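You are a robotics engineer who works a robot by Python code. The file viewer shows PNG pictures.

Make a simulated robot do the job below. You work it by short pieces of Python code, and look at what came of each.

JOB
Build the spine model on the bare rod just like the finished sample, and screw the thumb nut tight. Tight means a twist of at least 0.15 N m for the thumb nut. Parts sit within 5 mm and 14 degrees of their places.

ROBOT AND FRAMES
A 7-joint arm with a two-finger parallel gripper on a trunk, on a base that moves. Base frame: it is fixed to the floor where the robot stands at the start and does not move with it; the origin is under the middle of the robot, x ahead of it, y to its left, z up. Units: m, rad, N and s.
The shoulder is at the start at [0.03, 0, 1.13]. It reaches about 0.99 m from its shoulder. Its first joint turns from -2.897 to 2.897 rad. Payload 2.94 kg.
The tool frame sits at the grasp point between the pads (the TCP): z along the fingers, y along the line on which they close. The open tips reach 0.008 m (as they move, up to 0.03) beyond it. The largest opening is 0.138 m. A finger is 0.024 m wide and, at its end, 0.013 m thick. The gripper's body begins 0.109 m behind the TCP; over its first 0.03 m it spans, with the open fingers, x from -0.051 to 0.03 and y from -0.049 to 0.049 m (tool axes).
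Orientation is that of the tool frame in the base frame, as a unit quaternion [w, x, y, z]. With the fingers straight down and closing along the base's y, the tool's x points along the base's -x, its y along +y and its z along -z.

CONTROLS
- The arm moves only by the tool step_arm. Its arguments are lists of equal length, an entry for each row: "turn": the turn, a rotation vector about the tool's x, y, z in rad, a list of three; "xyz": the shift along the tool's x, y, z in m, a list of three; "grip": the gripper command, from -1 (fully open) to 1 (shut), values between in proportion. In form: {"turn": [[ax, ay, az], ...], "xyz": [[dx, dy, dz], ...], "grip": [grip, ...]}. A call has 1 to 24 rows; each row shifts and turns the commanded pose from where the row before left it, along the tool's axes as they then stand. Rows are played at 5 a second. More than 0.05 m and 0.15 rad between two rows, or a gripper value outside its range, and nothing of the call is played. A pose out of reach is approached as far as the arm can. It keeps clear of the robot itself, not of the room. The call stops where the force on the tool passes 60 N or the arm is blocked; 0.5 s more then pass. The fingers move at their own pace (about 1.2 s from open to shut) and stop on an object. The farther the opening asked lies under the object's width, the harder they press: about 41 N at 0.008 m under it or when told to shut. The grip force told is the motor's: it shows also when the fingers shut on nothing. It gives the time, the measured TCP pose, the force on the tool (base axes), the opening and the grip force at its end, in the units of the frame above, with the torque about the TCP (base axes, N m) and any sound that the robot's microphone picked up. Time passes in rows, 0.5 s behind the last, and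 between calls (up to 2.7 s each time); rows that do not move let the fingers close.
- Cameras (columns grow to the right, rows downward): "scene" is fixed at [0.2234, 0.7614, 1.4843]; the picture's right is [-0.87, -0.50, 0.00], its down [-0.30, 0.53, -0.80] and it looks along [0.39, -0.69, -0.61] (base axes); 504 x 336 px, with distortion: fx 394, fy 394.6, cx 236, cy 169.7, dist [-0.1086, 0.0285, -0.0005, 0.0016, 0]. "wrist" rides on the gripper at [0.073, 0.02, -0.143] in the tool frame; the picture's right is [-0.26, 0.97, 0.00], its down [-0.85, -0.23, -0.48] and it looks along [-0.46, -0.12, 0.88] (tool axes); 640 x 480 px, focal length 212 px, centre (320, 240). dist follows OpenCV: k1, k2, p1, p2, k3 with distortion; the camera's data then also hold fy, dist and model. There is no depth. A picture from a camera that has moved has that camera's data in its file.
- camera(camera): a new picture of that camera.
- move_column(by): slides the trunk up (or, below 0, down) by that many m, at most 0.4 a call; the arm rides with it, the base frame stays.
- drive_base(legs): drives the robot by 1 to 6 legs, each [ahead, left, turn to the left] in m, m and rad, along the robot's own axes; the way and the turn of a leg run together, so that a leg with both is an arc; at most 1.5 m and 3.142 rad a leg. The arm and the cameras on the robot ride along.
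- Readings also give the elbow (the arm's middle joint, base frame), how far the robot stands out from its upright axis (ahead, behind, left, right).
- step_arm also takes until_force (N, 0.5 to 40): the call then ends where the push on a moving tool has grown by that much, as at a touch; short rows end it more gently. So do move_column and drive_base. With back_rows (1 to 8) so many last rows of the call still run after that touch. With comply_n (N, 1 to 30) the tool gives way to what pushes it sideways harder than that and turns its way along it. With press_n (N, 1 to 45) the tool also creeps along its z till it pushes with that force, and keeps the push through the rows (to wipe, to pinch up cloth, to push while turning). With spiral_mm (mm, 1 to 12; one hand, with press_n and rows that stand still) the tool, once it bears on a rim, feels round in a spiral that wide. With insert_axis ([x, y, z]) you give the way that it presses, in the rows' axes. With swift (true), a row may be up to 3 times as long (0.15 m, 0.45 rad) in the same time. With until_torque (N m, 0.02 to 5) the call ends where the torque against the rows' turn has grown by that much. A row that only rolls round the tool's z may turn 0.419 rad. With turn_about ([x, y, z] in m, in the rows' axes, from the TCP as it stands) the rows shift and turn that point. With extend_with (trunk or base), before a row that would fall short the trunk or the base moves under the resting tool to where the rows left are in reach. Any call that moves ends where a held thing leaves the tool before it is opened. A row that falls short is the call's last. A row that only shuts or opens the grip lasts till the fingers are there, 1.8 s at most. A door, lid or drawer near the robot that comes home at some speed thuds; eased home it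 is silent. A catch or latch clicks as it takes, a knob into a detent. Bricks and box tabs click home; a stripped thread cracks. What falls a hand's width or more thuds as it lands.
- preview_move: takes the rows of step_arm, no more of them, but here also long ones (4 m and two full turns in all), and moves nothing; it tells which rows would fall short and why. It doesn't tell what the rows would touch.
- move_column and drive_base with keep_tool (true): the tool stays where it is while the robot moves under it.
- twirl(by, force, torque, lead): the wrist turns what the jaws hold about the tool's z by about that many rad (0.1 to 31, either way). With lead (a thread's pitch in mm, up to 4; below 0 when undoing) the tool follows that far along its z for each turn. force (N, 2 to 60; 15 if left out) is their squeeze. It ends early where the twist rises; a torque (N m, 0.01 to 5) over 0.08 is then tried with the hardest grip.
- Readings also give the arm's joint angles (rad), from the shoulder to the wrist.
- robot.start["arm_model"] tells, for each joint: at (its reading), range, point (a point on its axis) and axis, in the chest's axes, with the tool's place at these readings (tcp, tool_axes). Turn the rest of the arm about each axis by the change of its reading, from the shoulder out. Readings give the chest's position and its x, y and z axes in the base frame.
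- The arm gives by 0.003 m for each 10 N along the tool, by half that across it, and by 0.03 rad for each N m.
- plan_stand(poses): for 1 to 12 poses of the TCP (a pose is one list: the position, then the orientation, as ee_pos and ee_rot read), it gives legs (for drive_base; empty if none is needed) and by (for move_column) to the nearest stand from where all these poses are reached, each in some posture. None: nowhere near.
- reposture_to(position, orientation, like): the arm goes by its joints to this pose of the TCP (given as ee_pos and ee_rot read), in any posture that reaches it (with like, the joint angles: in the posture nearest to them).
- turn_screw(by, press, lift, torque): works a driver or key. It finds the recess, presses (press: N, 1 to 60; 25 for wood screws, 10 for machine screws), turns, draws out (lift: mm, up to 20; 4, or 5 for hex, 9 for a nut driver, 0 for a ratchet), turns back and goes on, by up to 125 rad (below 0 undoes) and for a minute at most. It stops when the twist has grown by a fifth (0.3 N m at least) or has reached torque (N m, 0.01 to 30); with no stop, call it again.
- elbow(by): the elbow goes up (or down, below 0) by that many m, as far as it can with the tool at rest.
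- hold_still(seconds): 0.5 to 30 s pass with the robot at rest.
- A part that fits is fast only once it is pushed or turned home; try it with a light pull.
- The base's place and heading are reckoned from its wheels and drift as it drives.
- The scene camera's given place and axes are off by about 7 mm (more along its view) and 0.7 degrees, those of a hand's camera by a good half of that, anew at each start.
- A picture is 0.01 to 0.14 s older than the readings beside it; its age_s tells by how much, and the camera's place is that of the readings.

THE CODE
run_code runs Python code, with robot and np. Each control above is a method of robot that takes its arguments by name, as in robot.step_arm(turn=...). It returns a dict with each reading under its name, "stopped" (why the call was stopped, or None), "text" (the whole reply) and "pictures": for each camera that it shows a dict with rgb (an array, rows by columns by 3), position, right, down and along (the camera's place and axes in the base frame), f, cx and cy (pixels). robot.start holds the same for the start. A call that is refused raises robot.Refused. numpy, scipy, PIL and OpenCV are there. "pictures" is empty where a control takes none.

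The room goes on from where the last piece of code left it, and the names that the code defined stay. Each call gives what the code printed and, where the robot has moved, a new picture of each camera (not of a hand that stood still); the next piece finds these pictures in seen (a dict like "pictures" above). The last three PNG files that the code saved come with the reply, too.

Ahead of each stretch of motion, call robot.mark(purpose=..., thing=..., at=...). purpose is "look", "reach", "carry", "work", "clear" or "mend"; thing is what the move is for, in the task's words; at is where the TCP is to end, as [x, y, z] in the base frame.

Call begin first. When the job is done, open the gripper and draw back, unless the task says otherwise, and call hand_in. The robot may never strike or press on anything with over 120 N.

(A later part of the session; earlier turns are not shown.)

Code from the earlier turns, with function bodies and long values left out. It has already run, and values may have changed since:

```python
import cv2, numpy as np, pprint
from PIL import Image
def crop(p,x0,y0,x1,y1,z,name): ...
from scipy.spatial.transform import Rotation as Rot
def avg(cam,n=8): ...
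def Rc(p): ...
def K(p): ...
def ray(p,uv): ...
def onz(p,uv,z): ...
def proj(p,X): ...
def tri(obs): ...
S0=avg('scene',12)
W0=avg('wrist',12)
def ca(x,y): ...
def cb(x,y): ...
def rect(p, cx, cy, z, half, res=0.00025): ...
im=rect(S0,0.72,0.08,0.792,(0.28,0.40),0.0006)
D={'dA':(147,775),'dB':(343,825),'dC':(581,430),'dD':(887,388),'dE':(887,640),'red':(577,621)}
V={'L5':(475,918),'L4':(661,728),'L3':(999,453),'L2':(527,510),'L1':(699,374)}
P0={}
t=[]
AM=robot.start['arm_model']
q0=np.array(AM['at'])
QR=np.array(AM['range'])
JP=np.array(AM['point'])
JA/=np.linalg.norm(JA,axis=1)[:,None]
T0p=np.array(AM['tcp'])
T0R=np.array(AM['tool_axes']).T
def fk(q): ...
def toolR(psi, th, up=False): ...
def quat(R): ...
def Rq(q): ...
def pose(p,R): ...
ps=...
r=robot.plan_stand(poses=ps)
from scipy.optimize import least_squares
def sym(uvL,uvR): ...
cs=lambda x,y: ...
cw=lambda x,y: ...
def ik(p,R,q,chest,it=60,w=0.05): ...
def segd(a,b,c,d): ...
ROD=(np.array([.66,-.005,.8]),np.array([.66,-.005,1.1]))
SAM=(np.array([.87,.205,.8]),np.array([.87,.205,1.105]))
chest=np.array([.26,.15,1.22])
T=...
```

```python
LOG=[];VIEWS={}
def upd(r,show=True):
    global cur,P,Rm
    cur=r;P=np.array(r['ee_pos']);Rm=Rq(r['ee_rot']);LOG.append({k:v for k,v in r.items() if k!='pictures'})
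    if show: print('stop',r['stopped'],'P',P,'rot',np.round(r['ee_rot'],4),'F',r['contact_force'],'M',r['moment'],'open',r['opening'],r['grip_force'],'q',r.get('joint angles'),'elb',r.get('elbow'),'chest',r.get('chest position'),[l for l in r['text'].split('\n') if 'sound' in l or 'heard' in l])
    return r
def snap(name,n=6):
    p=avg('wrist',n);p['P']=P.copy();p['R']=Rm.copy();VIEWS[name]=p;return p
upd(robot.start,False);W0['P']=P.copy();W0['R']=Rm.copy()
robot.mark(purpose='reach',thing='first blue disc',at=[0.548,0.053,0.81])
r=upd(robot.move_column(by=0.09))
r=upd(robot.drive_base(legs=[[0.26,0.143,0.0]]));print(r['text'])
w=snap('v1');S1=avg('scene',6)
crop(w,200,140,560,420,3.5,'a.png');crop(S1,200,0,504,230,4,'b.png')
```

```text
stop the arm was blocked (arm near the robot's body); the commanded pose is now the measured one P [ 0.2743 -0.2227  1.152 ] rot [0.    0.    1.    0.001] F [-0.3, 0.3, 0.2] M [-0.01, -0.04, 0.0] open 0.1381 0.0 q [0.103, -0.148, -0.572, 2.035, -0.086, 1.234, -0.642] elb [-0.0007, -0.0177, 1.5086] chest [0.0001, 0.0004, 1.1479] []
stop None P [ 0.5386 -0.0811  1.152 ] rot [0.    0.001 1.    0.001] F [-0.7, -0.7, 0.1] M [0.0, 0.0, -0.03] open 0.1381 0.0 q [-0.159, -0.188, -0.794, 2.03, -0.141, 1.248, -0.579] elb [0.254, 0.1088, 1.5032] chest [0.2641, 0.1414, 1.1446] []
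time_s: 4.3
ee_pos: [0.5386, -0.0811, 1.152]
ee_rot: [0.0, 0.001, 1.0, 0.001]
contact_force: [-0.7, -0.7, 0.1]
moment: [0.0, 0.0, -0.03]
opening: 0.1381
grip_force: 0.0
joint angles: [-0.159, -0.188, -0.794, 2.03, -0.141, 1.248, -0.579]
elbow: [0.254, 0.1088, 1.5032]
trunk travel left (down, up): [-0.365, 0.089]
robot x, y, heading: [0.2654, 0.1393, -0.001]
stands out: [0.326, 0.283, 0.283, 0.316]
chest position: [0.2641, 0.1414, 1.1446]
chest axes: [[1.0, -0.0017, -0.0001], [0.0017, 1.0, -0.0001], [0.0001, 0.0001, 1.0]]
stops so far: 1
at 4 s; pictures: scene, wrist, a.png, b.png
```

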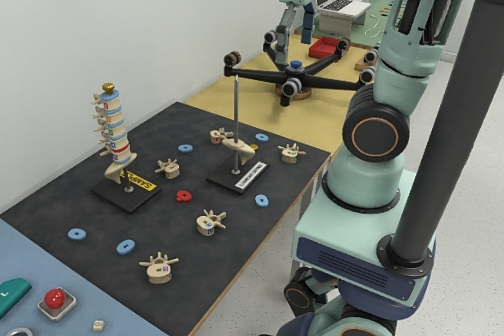

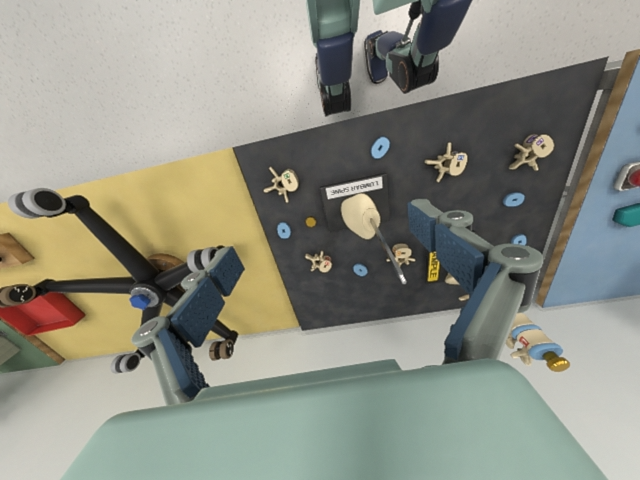

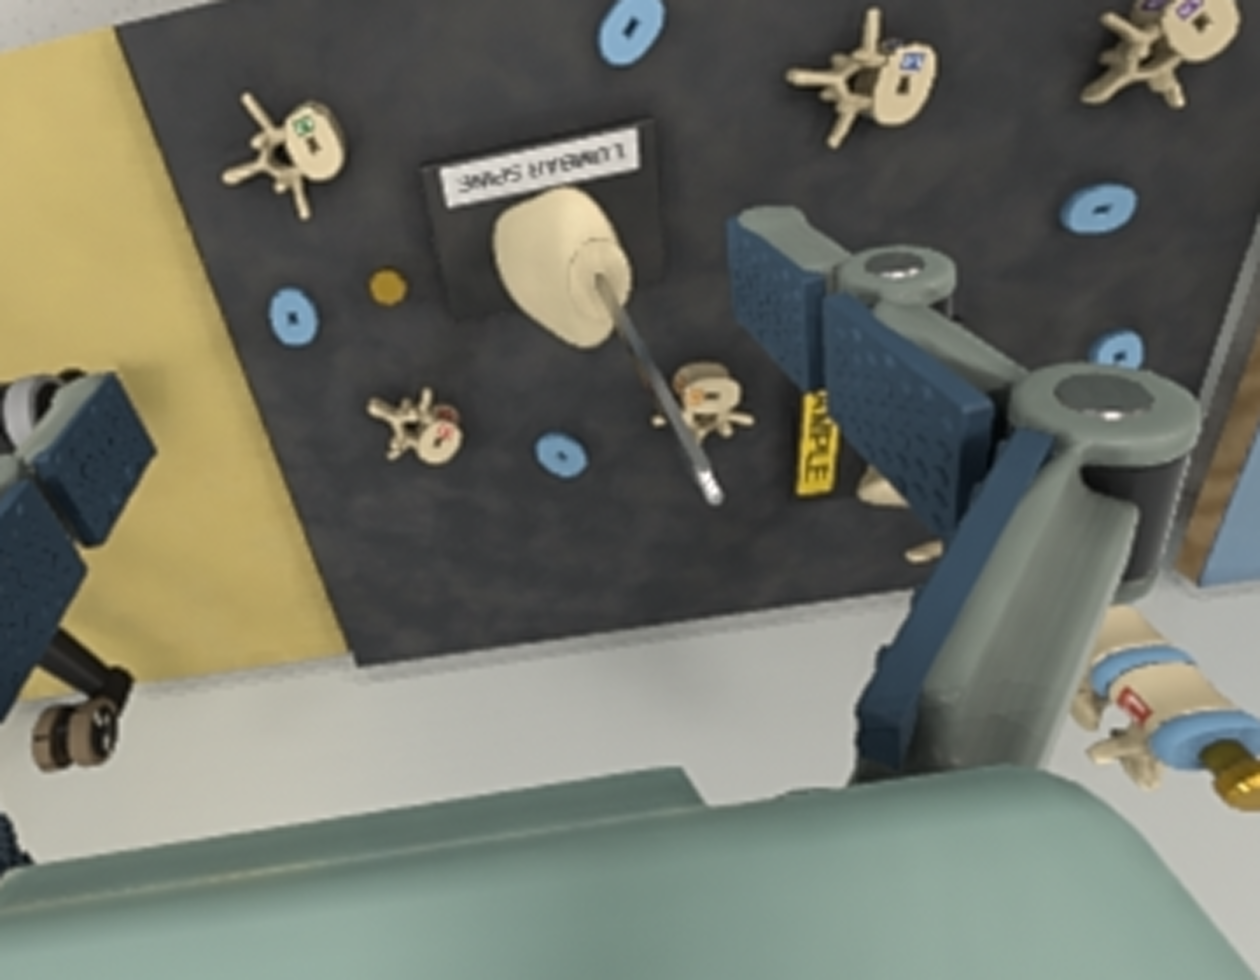

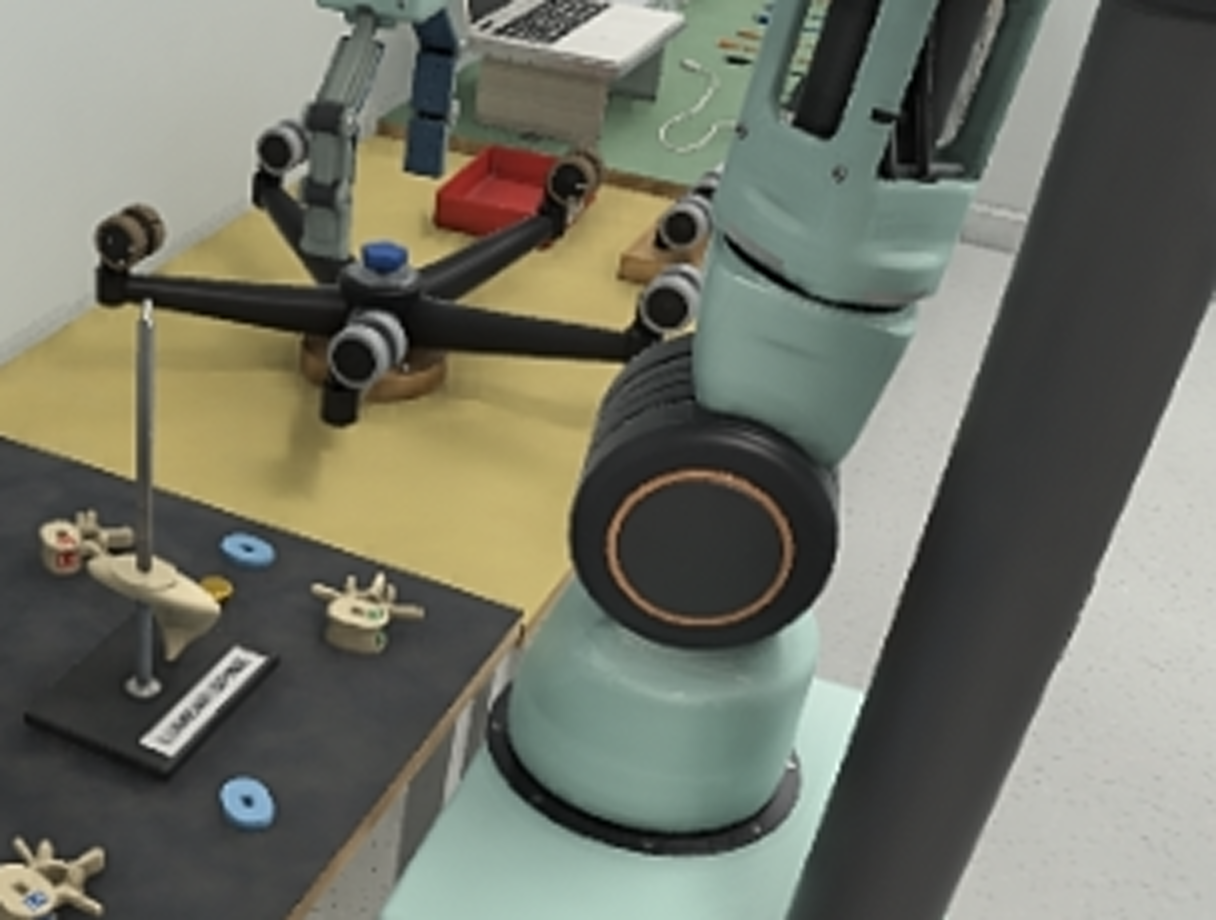

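```python
w=VIEWS['v1']
crop(w,330,185,430,300,9,'a.png')
im=rect(w,0.70,0.08,0.792,(0.22,0.38),0.0006);Image.fromarray(im).save('b.png')
cv=lambda x,y:(200+(x+.5)/3.5-.5,140+(y+.5)/3.5-.5)
o={'dB':((343,825),(954,303),(1101,209)),'dC':((581,430),(389,507),(561,456)),'dD':((887,388),(146,392),(292,317)),'L3':((999,453),(205,262),(315,145)),'nut':((856,426),(249,370),(387,286)),'sac':((784,408),(513,425),(600,279))}
for k,(a,b,c) in o.items(): print(k,*tri([(W0,cb(*b)),(w,cv(*c))]),*tri([(S0,ca(*a)),(w,cv(*c))]))
print('tip',tri([(S0,(190+374/8,60+120/8)),(w,cv(715,498))]))
print('dE',tri([(S0,ca(887,640)),(w,cv(631,28))]))
for p in (W0,w): print((np.array(p['position'])-p['P'])@p['R'],'\n',p['R'].T@Rc(p))
```

```text
dB [0.7456 0.356  0.7909] [array([-0.5,  0.1]), array([ 0.6, -0.2])] [0.7492 0.356  0.792 ] [array([1.2, 0.9]), array([0.7, 1.3])]
dC [ 0.8516 -0.047   0.7967] [array([-0.1,  0.1]), array([ 0.2, -0.1])] [ 0.8637 -0.0466  0.7919] [array([1.5, 1.3]), array([0.8, 2.1])]
dD [ 0.6726 -0.2179  0.7977] [array([-0.,  0.]), array([ 0., -0.])] [ 0.6809 -0.218   0.7951] [array([1.9, 0.8]), array([1.2, 2.3])]
L3 [ 0.5554 -0.1576  0.8103] [array([ 0.1, -0.1]), array([-0.1,  0.1])] [ 0.559  -0.1556  0.8131] [array([1.4, 0.3]), array([1.1, 1.7])]
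nut [ 0.6643 -0.1411  0.8048] [array([-0.1,  0.1]), array([ 0.1, -0.1])] [ 0.6697 -0.1401  0.8075] [array([1.8, 0.8]), array([1.1, 2.1])]
sac [ 0.6516 -0.0066  0.9046] [array([-0.3,  0.2]), array([ 0.3, -0.2])] [ 0.6578 -0.0059  0.904 ] [array([1.6, 1. ]), array([1. , 2.3])]
tip (array([ 0.6579, -0.0071,  1.0941]), [array([0.9, 1. ]), array([1. , 2.6])])
dE (array([0.5461, 0.0538, 0.7944]), [array([1.5, 0.5]), array([0.8, 1.8])])
[ 0.0735  0.0198 -0.1432] 
 [[-0.2609 -0.8491 -0.4594]
 [ 0.9654 -0.2277 -0.1272]
 [ 0.0033 -0.4767  0.8791]]
[ 0.0718  0.0197 -0.1426] 
 [[-0.2623 -0.8489 -0.4591]
 [ 0.965  -0.2294 -0.1271]
 [ 0.0027 -0.4764  0.8792]]
at 4 s; pictures: a.png, b.png
```

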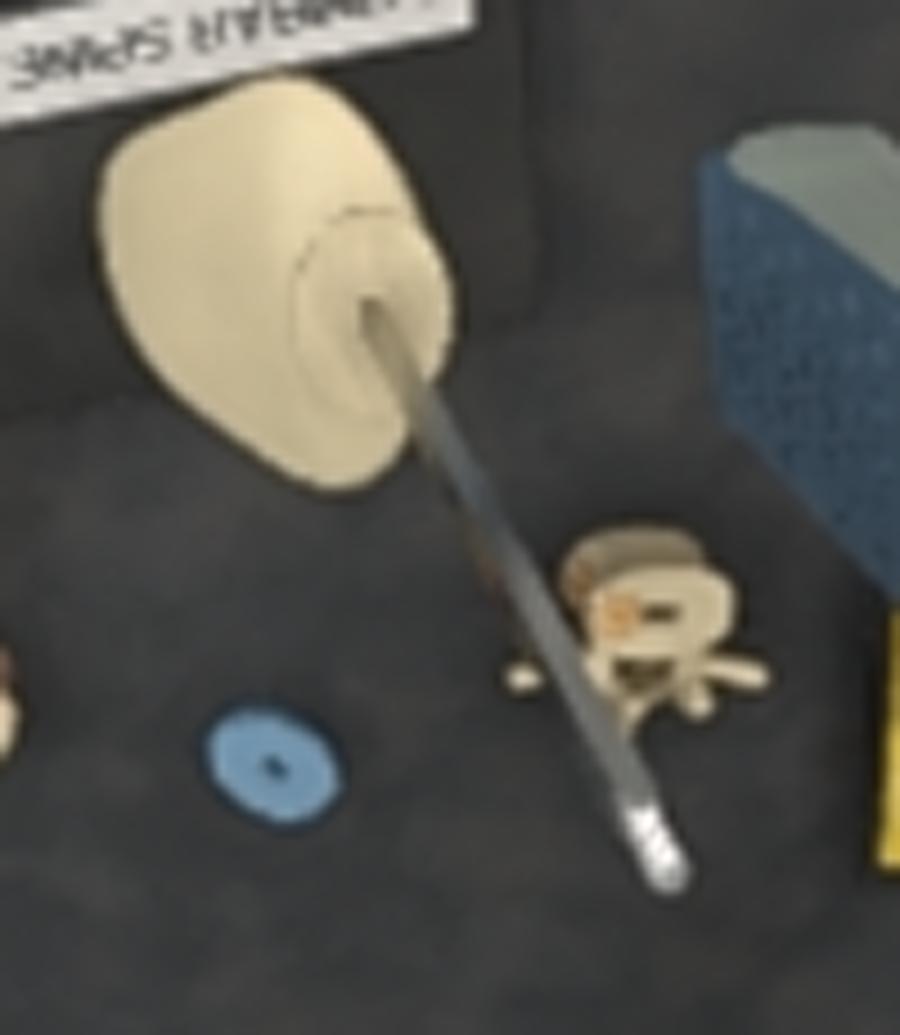

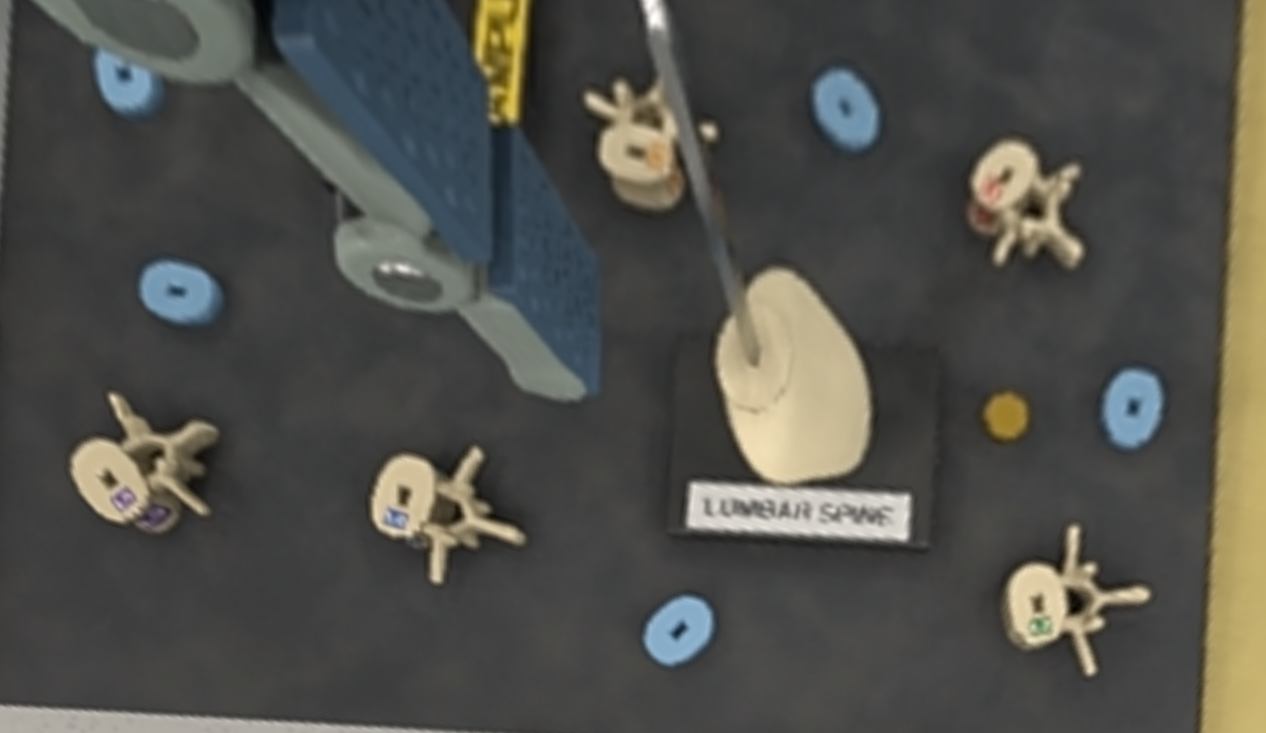

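```python
from scipy.spatial.transform import Slerp
from scipy.interpolate import PchipInterpolator
r=robot.camera(camera='wrist');print([k for k in r]);print(r['text'])
def g_of(op): return float(np.clip(1-op/0.069,-1,1))
GRIP=-1.0
def path(wps,v=0.2,w=0.65,start=None,blend=0.06,nmin=2):
    p0,R0=start if start else (P,Rm)
    ps=[np.array(p0)]+[np.array(a[0],float) for a in wps];Rs=[R0]+[a[1] for a in wps]
    dense=[];
    Q=Rot.from_matrix(np.array(Rs));
    d=[max(np.linalg.norm(ps[i+1]-ps[i])/v,(Q[i+1]*Q[i].inv()).magnitude()/w,1e-4) for i in range(len(ps)-1)]
    tt=np.r_[0,np.cumsum(d)];N=600;t=np.linspace(0,tt[-1],N)
    X=np.stack([np.interp(t,tt,np.array(ps)[:,k]) for k in range(3)],1);qq=Slerp(tt,Q)(t).as_quat()
    for i in range(1,N):
        if qq[i]@qq[i-1]<0: qq[i]*=-1
    if len(wps)>1:
        h=int(min(blend/v,min(d[0],d[-1])*0.9)/tt[-1]*N)
        if h>1:
            k=np.hanning(2*h+1);k/=k.sum()
            def sm(A):
                B=np.vstack([2*A[0]-A[h:0:-1],A,2*A[-1]-A[-2:-h-2:-1]]);return np.stack([np.convolve(B[:,j],k,'valid') for j in range(A.shape[1])],1)
            X=sm(X);qq=sm(qq)
    T=tt[-1];ta=min(0.5,T*0.8);n=max(nmin,int(np.ceil((T+ta)/0.2)))
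    u=np.linspace(0,1,1000);a=min(0.5,ta/(T+ta));vel=np.minimum(1,np.minimum(u,1-u)/a);s=np.cumsum(vel);s=(s-s[0])/(s[-1]-s[0])
    sk=np.interp(np.arange(1,n+1)/n,u,s)*(N-1)
    out=[]
    for x in sk:
        i=min(int(x),N-2);f=x-i
        out.append((X[i]*(1-f)+X[i+1]*f,Rot.from_quat(qq[i]*(1-f)+qq[i+1]*f).as_matrix()))
    out[-1]=(ps[-1],Rs[-1])
    return out
def rows(poses,start=None):
    p,R=start if start else (P,Rm);T=[];X=[]
    for a,B in poses:
        X.append([float(c) for c in R.T@(a-p)]);T.append([float(c) for c in Rot.from_matrix(R.T@B).as_rotvec()]);p,R=a,B
    return T,X
RODP=np.array([.656,-.007]);STACK=0.904
def hand_pts(p,R,op):
    L=[]
    for s in(-1,1):
        for z,y,r in((0.02,op/2+.007,.013),(-.01,op/2+.012,.016),(-.04,op/2+.018,.018),(-.075,op/4+.035,.02),(-.1,.04,.022)):
            L.append((p+R@[0,s*y,z],r))
    for z in(-.15,-.18,-.21,-.24,-.272): L.append((p+R@[0,0,z],.058))
    for x in(-.031,.01):
        for y in(-.029,0,.029): L.append((p+R@[x,y,-.129],.02))
    L.append((p+R@[.075,.02,-.15],.025))
    return L
def obst():
    O=[(np.r_[RODP,z],.006,'rod') for z in np.arange(.8,1.095,.01)]
    O+=[(np.r_[RODP+[dx,-.02],.885],.028,'sacrum') for dx in(-.03,0,.03)]
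    for z in np.arange(.91,STACK,.015): O+=[(np.r_[RODP,z],.026,'stack'),(np.r_[RODP+[0,-.05],z],.015,'stack'),(np.r_[RODP+[.035,-.028],z],.012,'stack'),(np.r_[RODP+[-.035,-.028],z],.012,'stack')]
    for z in np.arange(.9,1.1,.015): O+=[(np.array([.866,.205,z]),.028,'sample'),(np.array([.9,.205,z]),.045,'sample')]
    O+=[(np.array([.886,.205+dy,.885]),.028,'ssac') for dy in(-.03,0,.03)]
    return O
def check(poses,op=0.07,q=None):
    O=obst();OC=np.array([o[0] for o in O]);OR=np.array([o[1] for o in O])
    q=np.array(cur['joint angles']) if q is None else q;ch=np.array(cur['chest position']);best=(9,);bf=(9,);emax=0
    for i,(p,R) in enumerate(poses):
        q,e,pts=ik(p,R,q,ch,8,0.02);emax=max(emax,e)
        for j,(c,r) in enumerate(hand_pts(p,R,op)):
            d=np.linalg.norm(OC-c,axis=1)-OR-r;k=d.argmin()
            if d[k]<best[0]:best=(round(d[k],3),i,j,O[k][2])
        for s in np.linspace(0,1,10):
            d=np.linalg.norm(OC-(pts[3]*(1-s)+pts[5]*s),axis=1)-OR-.06;k=d.argmin()
            if d[k]<bf[0]:bf=(round(d[k],3),i,O[k][2])
    print('rows',len(poses),'hand clear',best,'forearm clear',bf,'ikerr %.4f'%emax,'q end',q.round(2));return q
def prev(poses):
    idx=list(range(len(poses))) if len(poses)<=24 else list(np.linspace(0,len(poses)-1,24).round().astype(int))
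    T,X=rows([poses[i] for i in idx]);print(robot.preview_move(turn=T,xyz=X,grip=[GRIP]*len(T))['text'])
def play(poses,grip=None,show=True,**kw):
    global GRIP
    T,X=rows(poses);G=[GRIP]*len(T) if grip is None else ([grip]*len(T) if np.isscalar(grip) else list(grip))
    for i in range(0,len(T),24):
        r=robot.step_arm(turn=T[i:i+24],xyz=X[i:i+24],grip=[float(g) for g in G[i:i+24]],**kw);GRIP=G[i:i+24][-1]
        upd(r,show and (i+24>=len(T) or r['stopped'] is not None))
        if r['stopped']:break
    if show: print('   err mm',((P-poses[-1][0])*1000).round(1),'deg',np.degrees(Rot.from_matrix(Rm@poses[-1][1].T).as_rotvec()).round(2))
    return r
R1=toolR(-135,40,True)
mid=(np.array([.545,.03,1.04]),toolR(-155,22,True))
pre=(np.array([.545,.054,.80])-R1[:,2]*0.02+[0,0,.06],R1)
ps=path([mid,pre]);check(ps,0.1);prev(ps)
```

```text
['stopped', 'text', 'taken', 'pictures']
taken
rows 12 hand clear (np.float64(0.011), 10, 1, 'sacrum') forearm clear (np.float64(0.101), 11, 'sample') ikerr 0.0000 q end [-0.23  0.67 -0.13  2.17 -0.43  0.92 -0.31]
every row is in reach
at 4 s; pictures: scene, wrist
```

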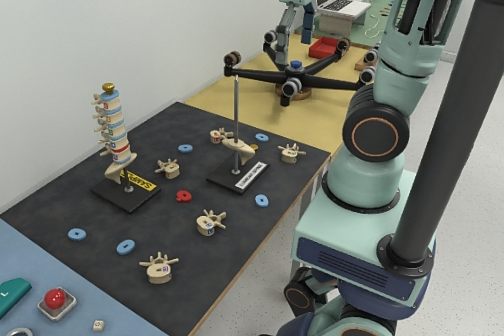

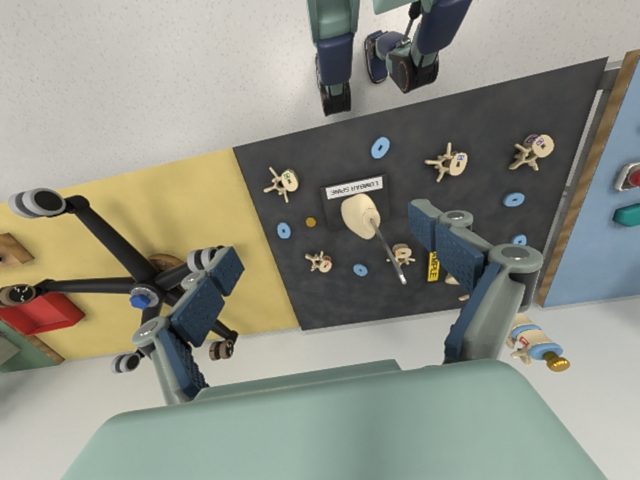

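```python
robot.mark(purpose='reach',thing='first blue disc',at=[0.546,0.054,0.81])
mid=(np.array([.54,.035,1.02]),toolR(-150,25,True))
ps=path([mid]);check(ps,0.1)
play(ps,g_of(0.068));w=snap('v2');print(w['position'],(np.array(w['position'])-P)@Rm)
S1=avg('scene',4);crop(S1,170,0,420,230,4,'b.png');crop(w,160,100,560,400,3.2,'a.png')
```

```text
rows 8 hand clear (np.float64(0.033), 7, 3, 'rod') forearm clear (np.float64(0.137), 7, 'rod') ikerr 0.0000 q end [-0.09  0.14 -0.25  2.24 -0.26  1.12 -0.52]
stop None P [0.5405 0.0323 1.0189] rot [-0.209 -0.252  0.943 -0.059] F [0.0, 0.4, -0.6] M [-0.01, 0.02, 0.0] open 0.0684 0.0 q [-0.363, 0.162, -0.536, 2.244, -0.223, 1.105, -0.565] elb [0.3841, 0.1543, 1.4965] chest [0.2644, 0.1416, 1.1446] []
   err mm [ 0.5 -2.7 -1.1] deg [-0.34 -0.1  -0.  ]
[0.5269 0.05   1.1784] [ 0.0703  0.0212 -0.1433]
at 6 s; pictures: scene, wrist, b.png, a.png
```

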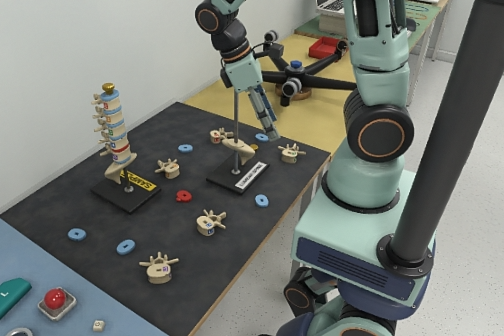

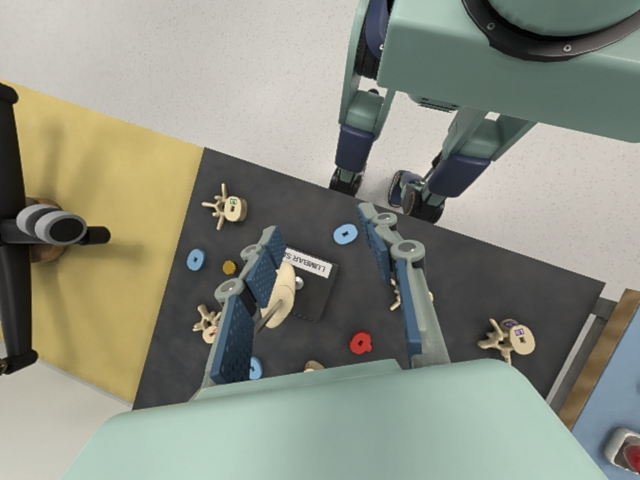

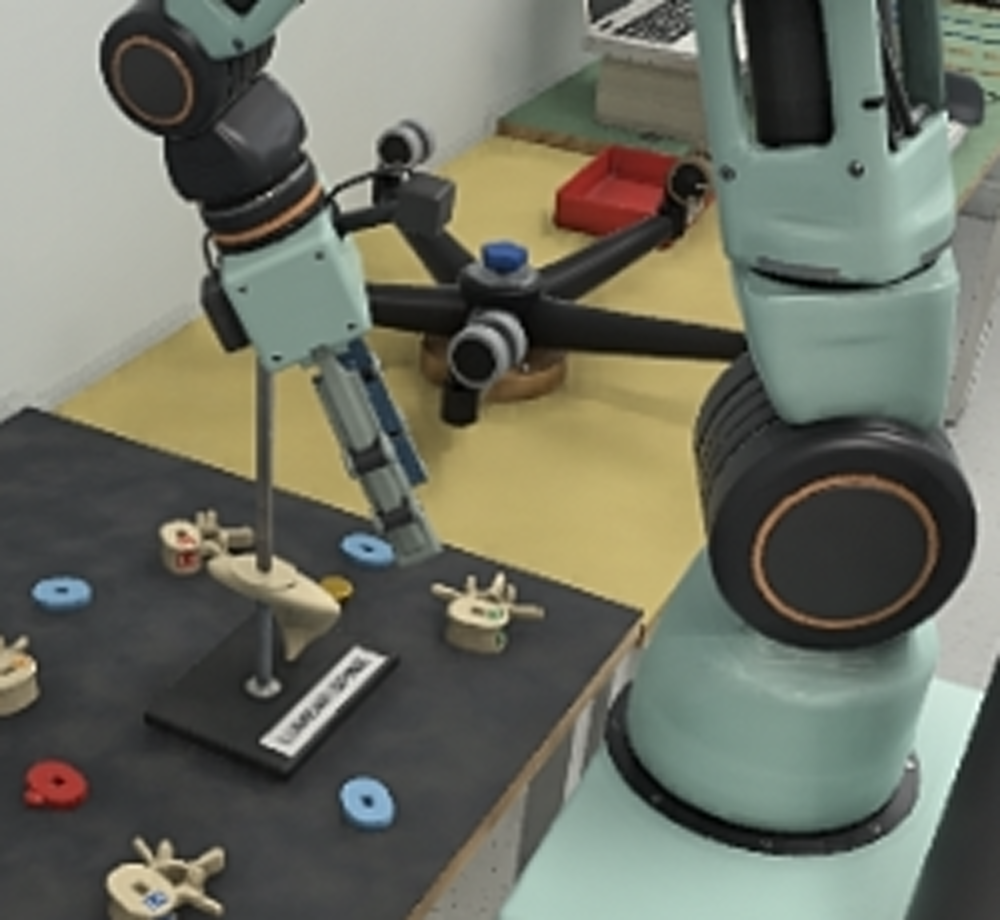

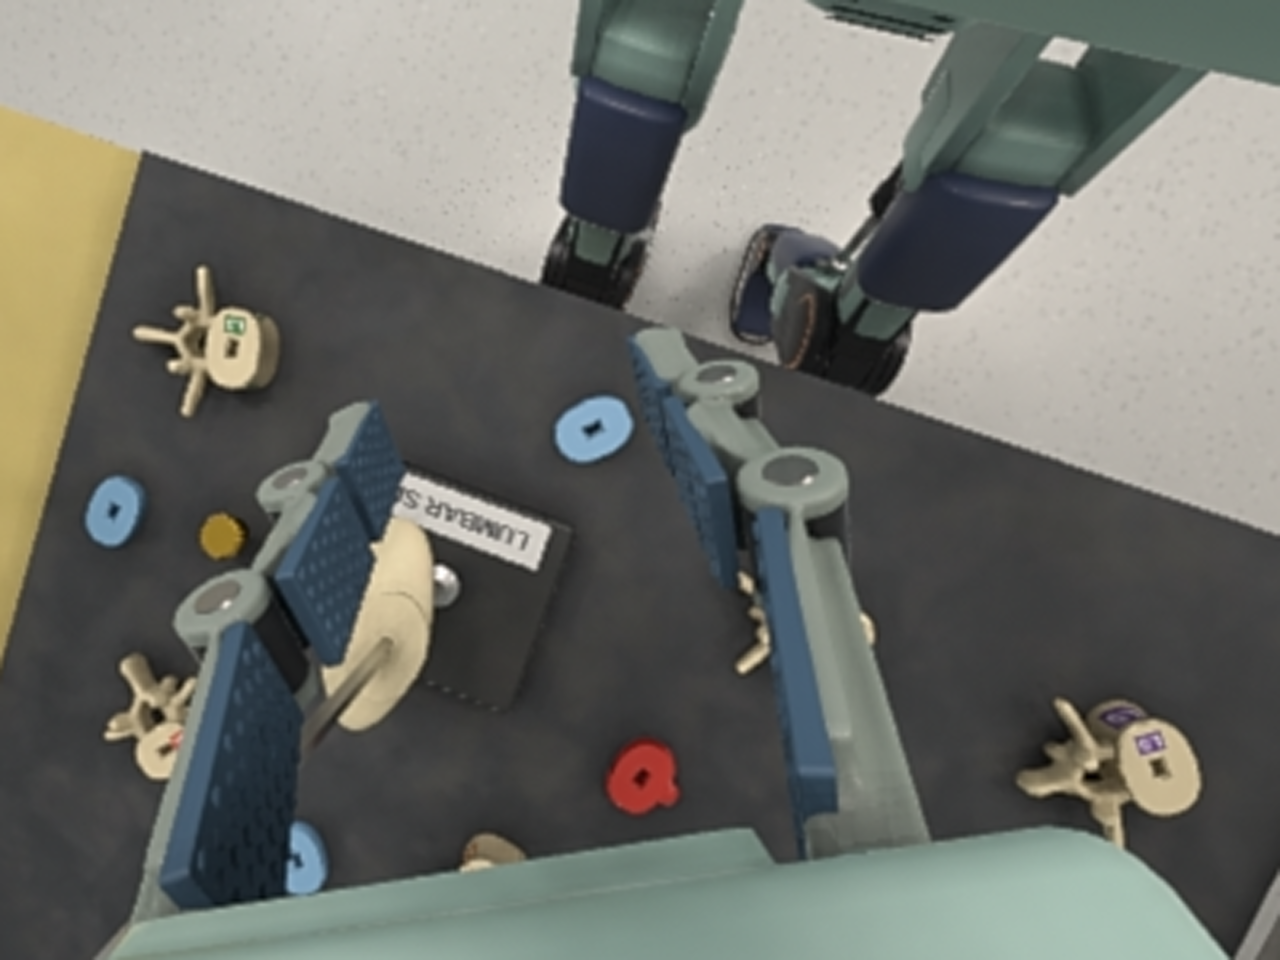

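```python
print(seen['wrist']['position'],seen['wrist']['along'],VIEWS['v2']['position'],VIEWS['v2']['along'])
print(cur['pictures']['wrist']['position'],cur['pictures']['wrist']['along'],(cur['pictures']['wrist']['position']-P)@Rm)
for i in range(3):
    p=robot.camera(camera='wrist')['pictures']['wrist'];print(p['position'],p['along'],p['age_s'])
r=upd(robot.hold_still(seconds=0.5))
p=robot.camera(camera='wrist')['pictures']['wrist'];print(p['position'],p['along'],(p['position']-P)@Rm)
print(np.abs(p['rgb'].astype(float)-VIEWS['v2']['rgb']).mean())
```

```text
[0.5269 0.05   1.1784] [ 0.1022 -0.0909 -0.9906] [0.5269 0.05   1.1784] [ 0.1022 -0.0909 -0.9906]
Traceback (most recent call last):
  File "code10", line 3, in <module>
    print(cur['pictures']['wrist']['position'],cur['pictures']['wrist']['along'],(cur['pictures']['wrist']['position']-P)@Rm)
          ~~~~~~~~~~~~~~~^^^^^^^^^
KeyError: 'wrist'
at 6 s; pictures: none, as the robot has not moved
```

```python
for i in range(2):
    p=robot.camera(camera='wrist')['pictures']['wrist'];print(p['position'],p['along'],p['age_s'])
r=upd(robot.hold_still(seconds=0.5))
p=robot.camera(camera='wrist')['pictures']['wrist'];print(p['position'],p['along'],(p['position']-P)@Rm)
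print(np.abs(p['rgb'].astype(float)-VIEWS['v2']['rgb']).mean())
```

```text
[0.5269 0.05   1.1784] [ 0.1022 -0.0909 -0.9906] 0.045
[0.5269 0.05   1.1784] [ 0.1022 -0.0909 -0.9906] 0.045
stop None P [0.5404 0.0324 1.0186] rot [-0.208 -0.251  0.943 -0.058] F [0.0, -0.9, 0.1] M [0.02, 0.03, 0.0] open 0.0684 0.0 q [-0.363, 0.161, -0.536, 2.246, -0.222, 1.103, -0.565] elb [0.3841, 0.1543, 1.4965] chest [0.2645, 0.1416, 1.1446] []
[0.5266 0.0499 1.1781] [ 0.1032 -0.0897 -0.9906] [ 0.0703  0.0213 -0.1433]
15.904772135416666
at 7 s; pictures: scene, wrist
```

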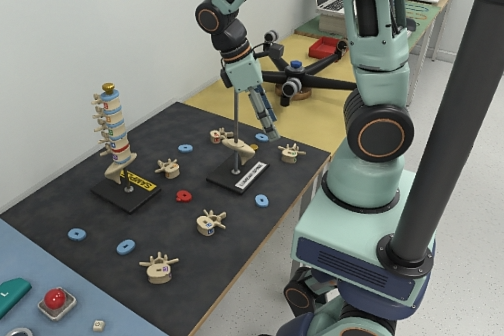

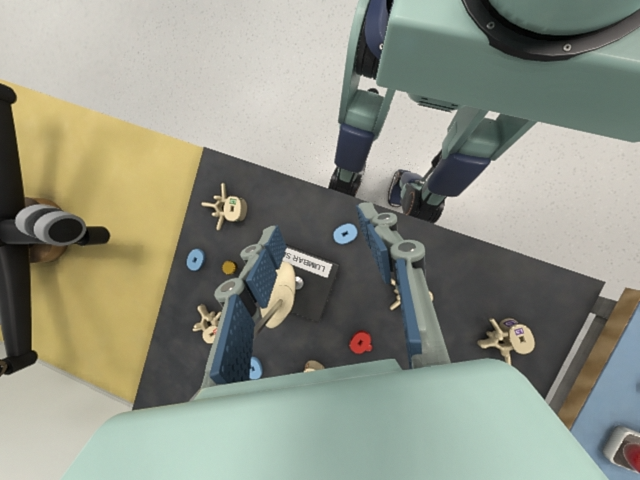

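```python
w=VIEWS['v2']
def zoom(p,cx,cy,hw,hh,z,marks=(),grid=0):
    im=p['rgb'] if isinstance(p,dict) else p
    M=np.array([[1/z,0,cx-hw],[0,1/z,cy-hh]],float)
    c=cv2.warpAffine(im,M,(int(2*hw*z),int(2*hh*z)),flags=cv2.INTER_CUBIC|cv2.WARP_INVERSE_MAP)
    for m in marks:
        u=((np.array(m[:2])-[cx-hw,cy-hh])*z*16).round().astype(int);cv2.circle(c,tuple(int(a) for a in u),32,m[2] if len(m)>2 else (255,0,0),-1,cv2.LINE_AA,4)
    return c
def save(im,n): Image.fromarray(im).save(n)
MT=np.array([0.073,0.02,-0.143]);MR=W0['R'].T@Rc(W0)
camT=dict(position=MT,right=MR[:,0],down=MR[:,1],along=MR[:,2],f=211.7,cx=320,cy=240)
mk=[proj(camT,[x,s*.0342,z]) for x in(-.012,.012) for s in(-1,1) for z in(0.024,)]
print(mk)
save(np.hstack([zoom(w,272,250,30,40,10,mk),zoom(w,372,228,30,40,10,mk)]),'a.png')
mk=[proj(camT,[x,s*.069,z]) for x in(-.012,.012) for s in(-1,1) for z in(0.008,)]
print(mk)
save(np.hstack([zoom(W0,225,272,30,40,10,mk),zoom(W0,425,228,30,40,10,mk)]),'b.png')
```

```text
[array([287.5005, 245.3988]), array([361.9135, 227.7368]), array([278.2347, 221.9876]), array([356.9234, 202.0235])]
[array([246.8881, 263.6627]), array([409.4825, 225.9848]), array([234.5012, 240.1101]), array([407.2891, 197.0698])]
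at 7 s; pictures: a.png, b.png
```

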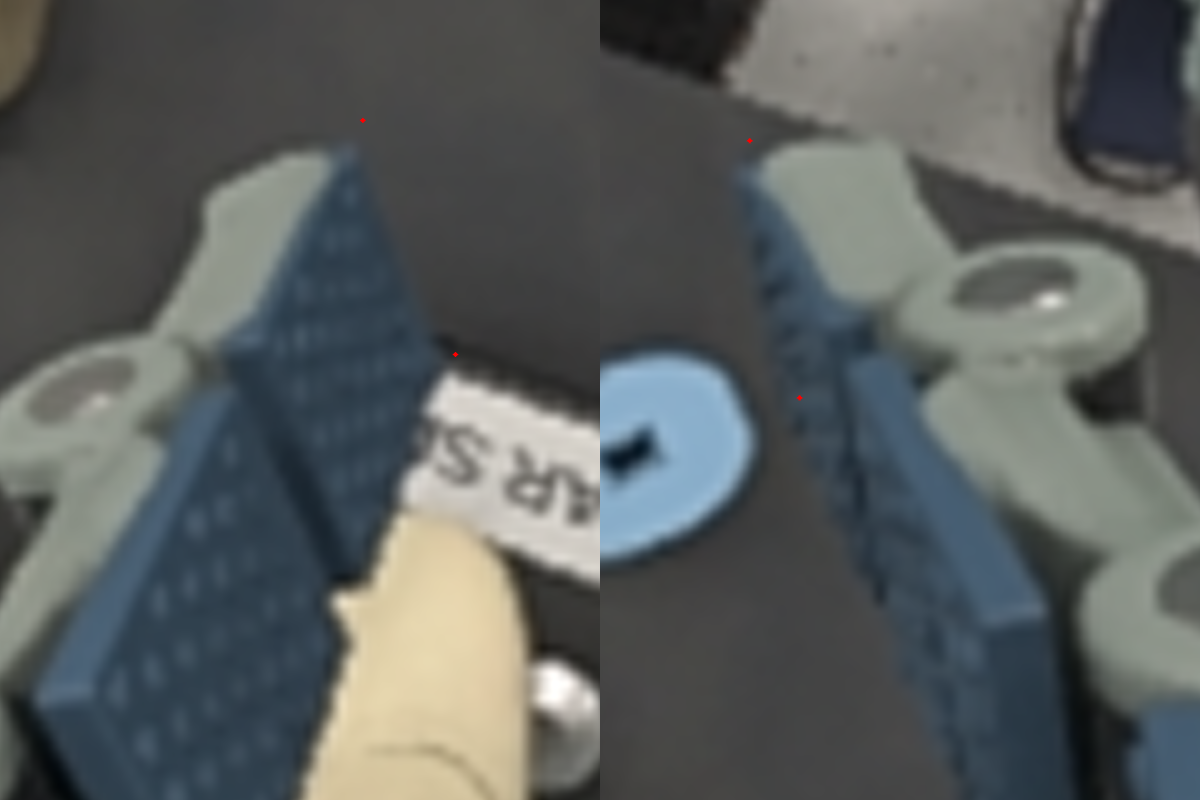

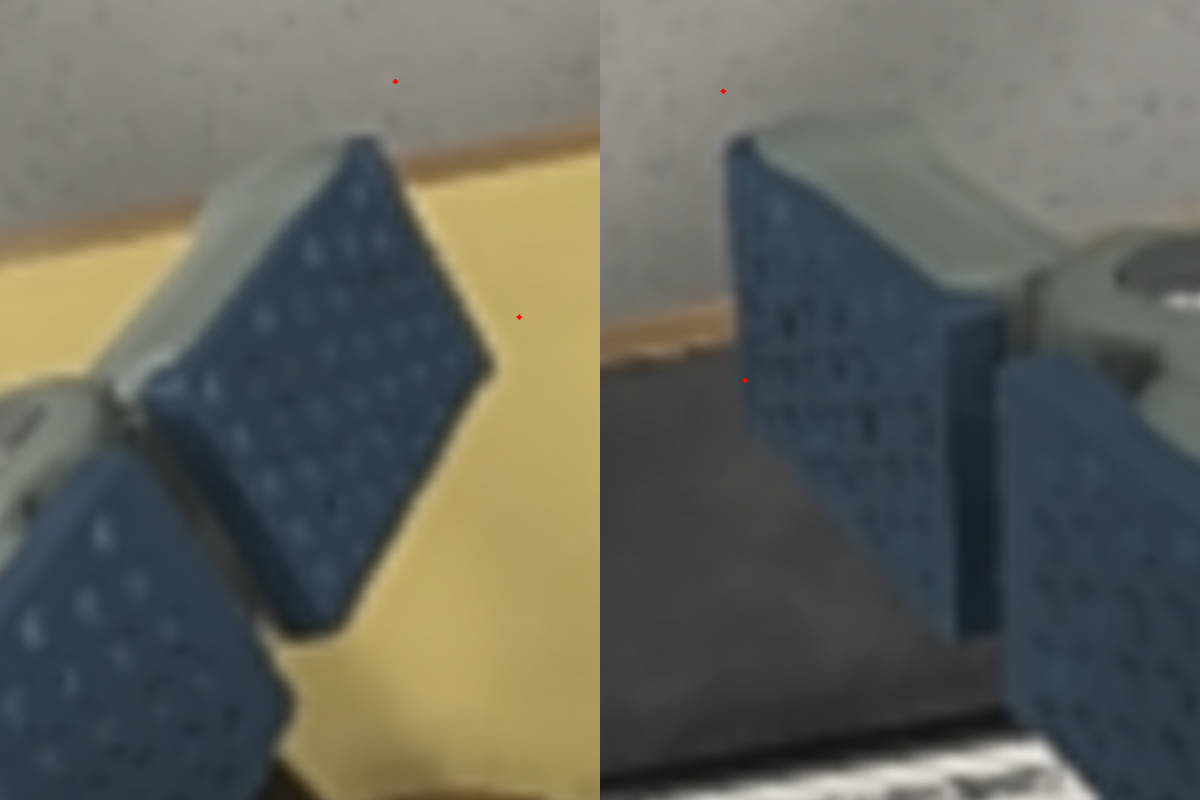

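```python
def uz(cx,cy,hw,hh,z): return lambda x,y:np.array([cx-hw+x/z,cy-hh+y/z])
a=uz(225,272,30,40,10);b=uz(425,228,30,40,10);c=uz(272,250,30,40,10);d=uz(372,228,30,40,10)
# (state, side, xsign, root?, uv)
PADOBS=[(0,-1,1,0,a(376,139)),(0,-1,-1,0,a(495,368)),(0,-1,1,1,a(178,398)),(0,-1,-1,1,a(343,630)),
(0,1,1,0,b(127,148)),(0,1,-1,0,b(145,432)),(0,1,1,1,b(345,318)),(0,1,-1,1,b(355,645)),
(1,-1,1,0,c(352,148)),(1,-1,-1,0,c(440,362)),(1,-1,1,1,c(245,352)),(1,-1,-1,1,c(360,570)),(1,1,1,0,d(135,178)),(1,1,1,1,d(232,320))]
def camd(p,dl):
    q=dict(p);R=Rc(p);q['position']=np.array(p['position'])+R@dl[:3];R=R@Rot.from_rotvec(dl[3:6]).as_matrix()
    q['right'],q['down'],q['along']=R.T;return q
def padres(dl,L,z1,wd):
    c=camd(camT,dl);o=[]
    for st,s,xs,rt,uv in PADOBS:
        o.append(proj(c,[xs*wd/2,s*(.1381,.0684)[st]/2,(.008,z1)[st]-rt*L])-uv)
    return np.concatenate(o)
f=lambda x:np.r_[padres(x[:6],*x[6:9])/.5,x[:3]/.004,x[3:6]/.007,(x[8]-.024)/.001]
r=least_squares(f,np.r_[np.zeros(6),.035,.025,.024],x_scale=.001);print(r.x,np.round(r.fun*.5,1));DL=r.x[:6]
print('sd',np.sqrt(np.diag(np.linalg.inv(r.jac.T@r.jac))));print(camd(camT,DL))
```

```text
[ 0.001  -0.003   0.0039  0.0044  0.0001  0.0001  0.0333  0.0279  0.0224] [-1.  -0.2 -0.9 -0.8  0.  -0.9 -0.9  0.8  0.4 -0.6  0.7 -1.6 -0.3  0.7 -0.4  0.   0.1  0.3 -0.   0.7  2.4 -1.1  1.7  1.6  0.4 -0.6 -2.1  1.3  0.1
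 -0.4  0.5  0.3  0.   0.  -0.8]
sd [0.0008 0.0008 0.0004 0.0048 0.0047 0.0017 0.0004 0.0004 0.0002]
{'position': array([ 0.0735,  0.0212, -0.1382]), 'right': array([-0.261 ,  0.9654,  0.0032]), 'down': array([-0.8511, -0.2284, -0.4728]), 'along': array([-0.4556, -0.1261,  0.8813]), 'f': 211.7, 'cx': 320, 'cy': 240}
at 7 s; pictures: none, as the robot has not moved
```

```python
def cal(p): return camd(p,DL)
def blob(p,X,kind='blue',rad=0.034):
    # soft silhouette of a disc near X; returns weighted pixel list
    c=cal(p);u=proj(c,X);dist=np.linalg.norm(X-c['position']);h=int(rad/dist*p['f']*1.7)+4
    x0,y0=max(0,int(u[0])-h),max(0,int(u[1])-h);im=p['rgb'][y0:int(u[1])+h,x0:int(u[0])+h].astype(float)
    s=(im[...,2]-im[...,0]) if kind=='blue' else (im[...,0]-im[...,1])
    return im,s,x0,y0
for n in('v1','v2'):
    print(n,onz(cal(VIEWS[n]),{'v1':cv(631,28),'v2':(160+594/3.2,100+429/3.2)}[n],0.792))
print(tri([(cal(VIEWS['v1']),cv(631,28)),(cal(VIEWS['v2']),(160+(594.5)/3.2-.5,100+429.5/3.2-.5))]))
print(tri([(cal(VIEWS['v1']),cv(292,317)),(cal(VIEWS['v2']),(160+(114.5)/3.2-.5,100+511.5/3.2-.5)),(cal(W0),cb(146,392))]))
GD=np.array([-0.0055,0,0.0275])
R1=toolR(-135,25,True);tg=np.array([.545,.055,.79])
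pre=(tg-R1@GD+[0,0,.055],R1)
ps=path([pre]);check(ps,0.068)
play(ps);w=snap('v3');print((np.array(w['position'])-P)@Rm)
save(zoom(w,320,240,160,120,4),'a.png')
```

```text
v1 [0.539  0.0538 0.792 ]
v2 [0.5385 0.0556 0.792 ]
(array([0.5387, 0.0546, 0.7897]), [array([ 0.1, -0.3]), array([-0.3,  0.3])])
(array([ 0.6711, -0.2161,  0.7886]), [array([ 0.4, -0.2]), array([-0.7,  0.2]), array([-0.1, -0.2])])
rows 7 hand clear (np.float64(0.025), 5, 1, 'sacrum') forearm clear (np.float64(0.085), 4, 'rod') ikerr 0.0000 q end [-0.23  0.52 -0.26  2.35 -0.31  0.63 -0.51]
stop None P [0.5488 0.0632 0.8736] rot [-0.202 -0.375  0.901 -0.081] F [1.3, 0.4, 0.7] M [-0.01, 0.01, -0.01] open 0.0684 0.1 q [-0.384, 0.538, -0.412, 2.349, -0.171, 0.614, -0.642] elb [0.4966, 0.209, 1.4367] chest [0.2644, 0.1416, 1.1448] []
   err mm [-0.9  3.5  1.4] deg [0.12 0.32 0.12]
[ 0.0725  0.0188 -0.1427]
at 9 s; pictures: scene, wrist, a.png
```

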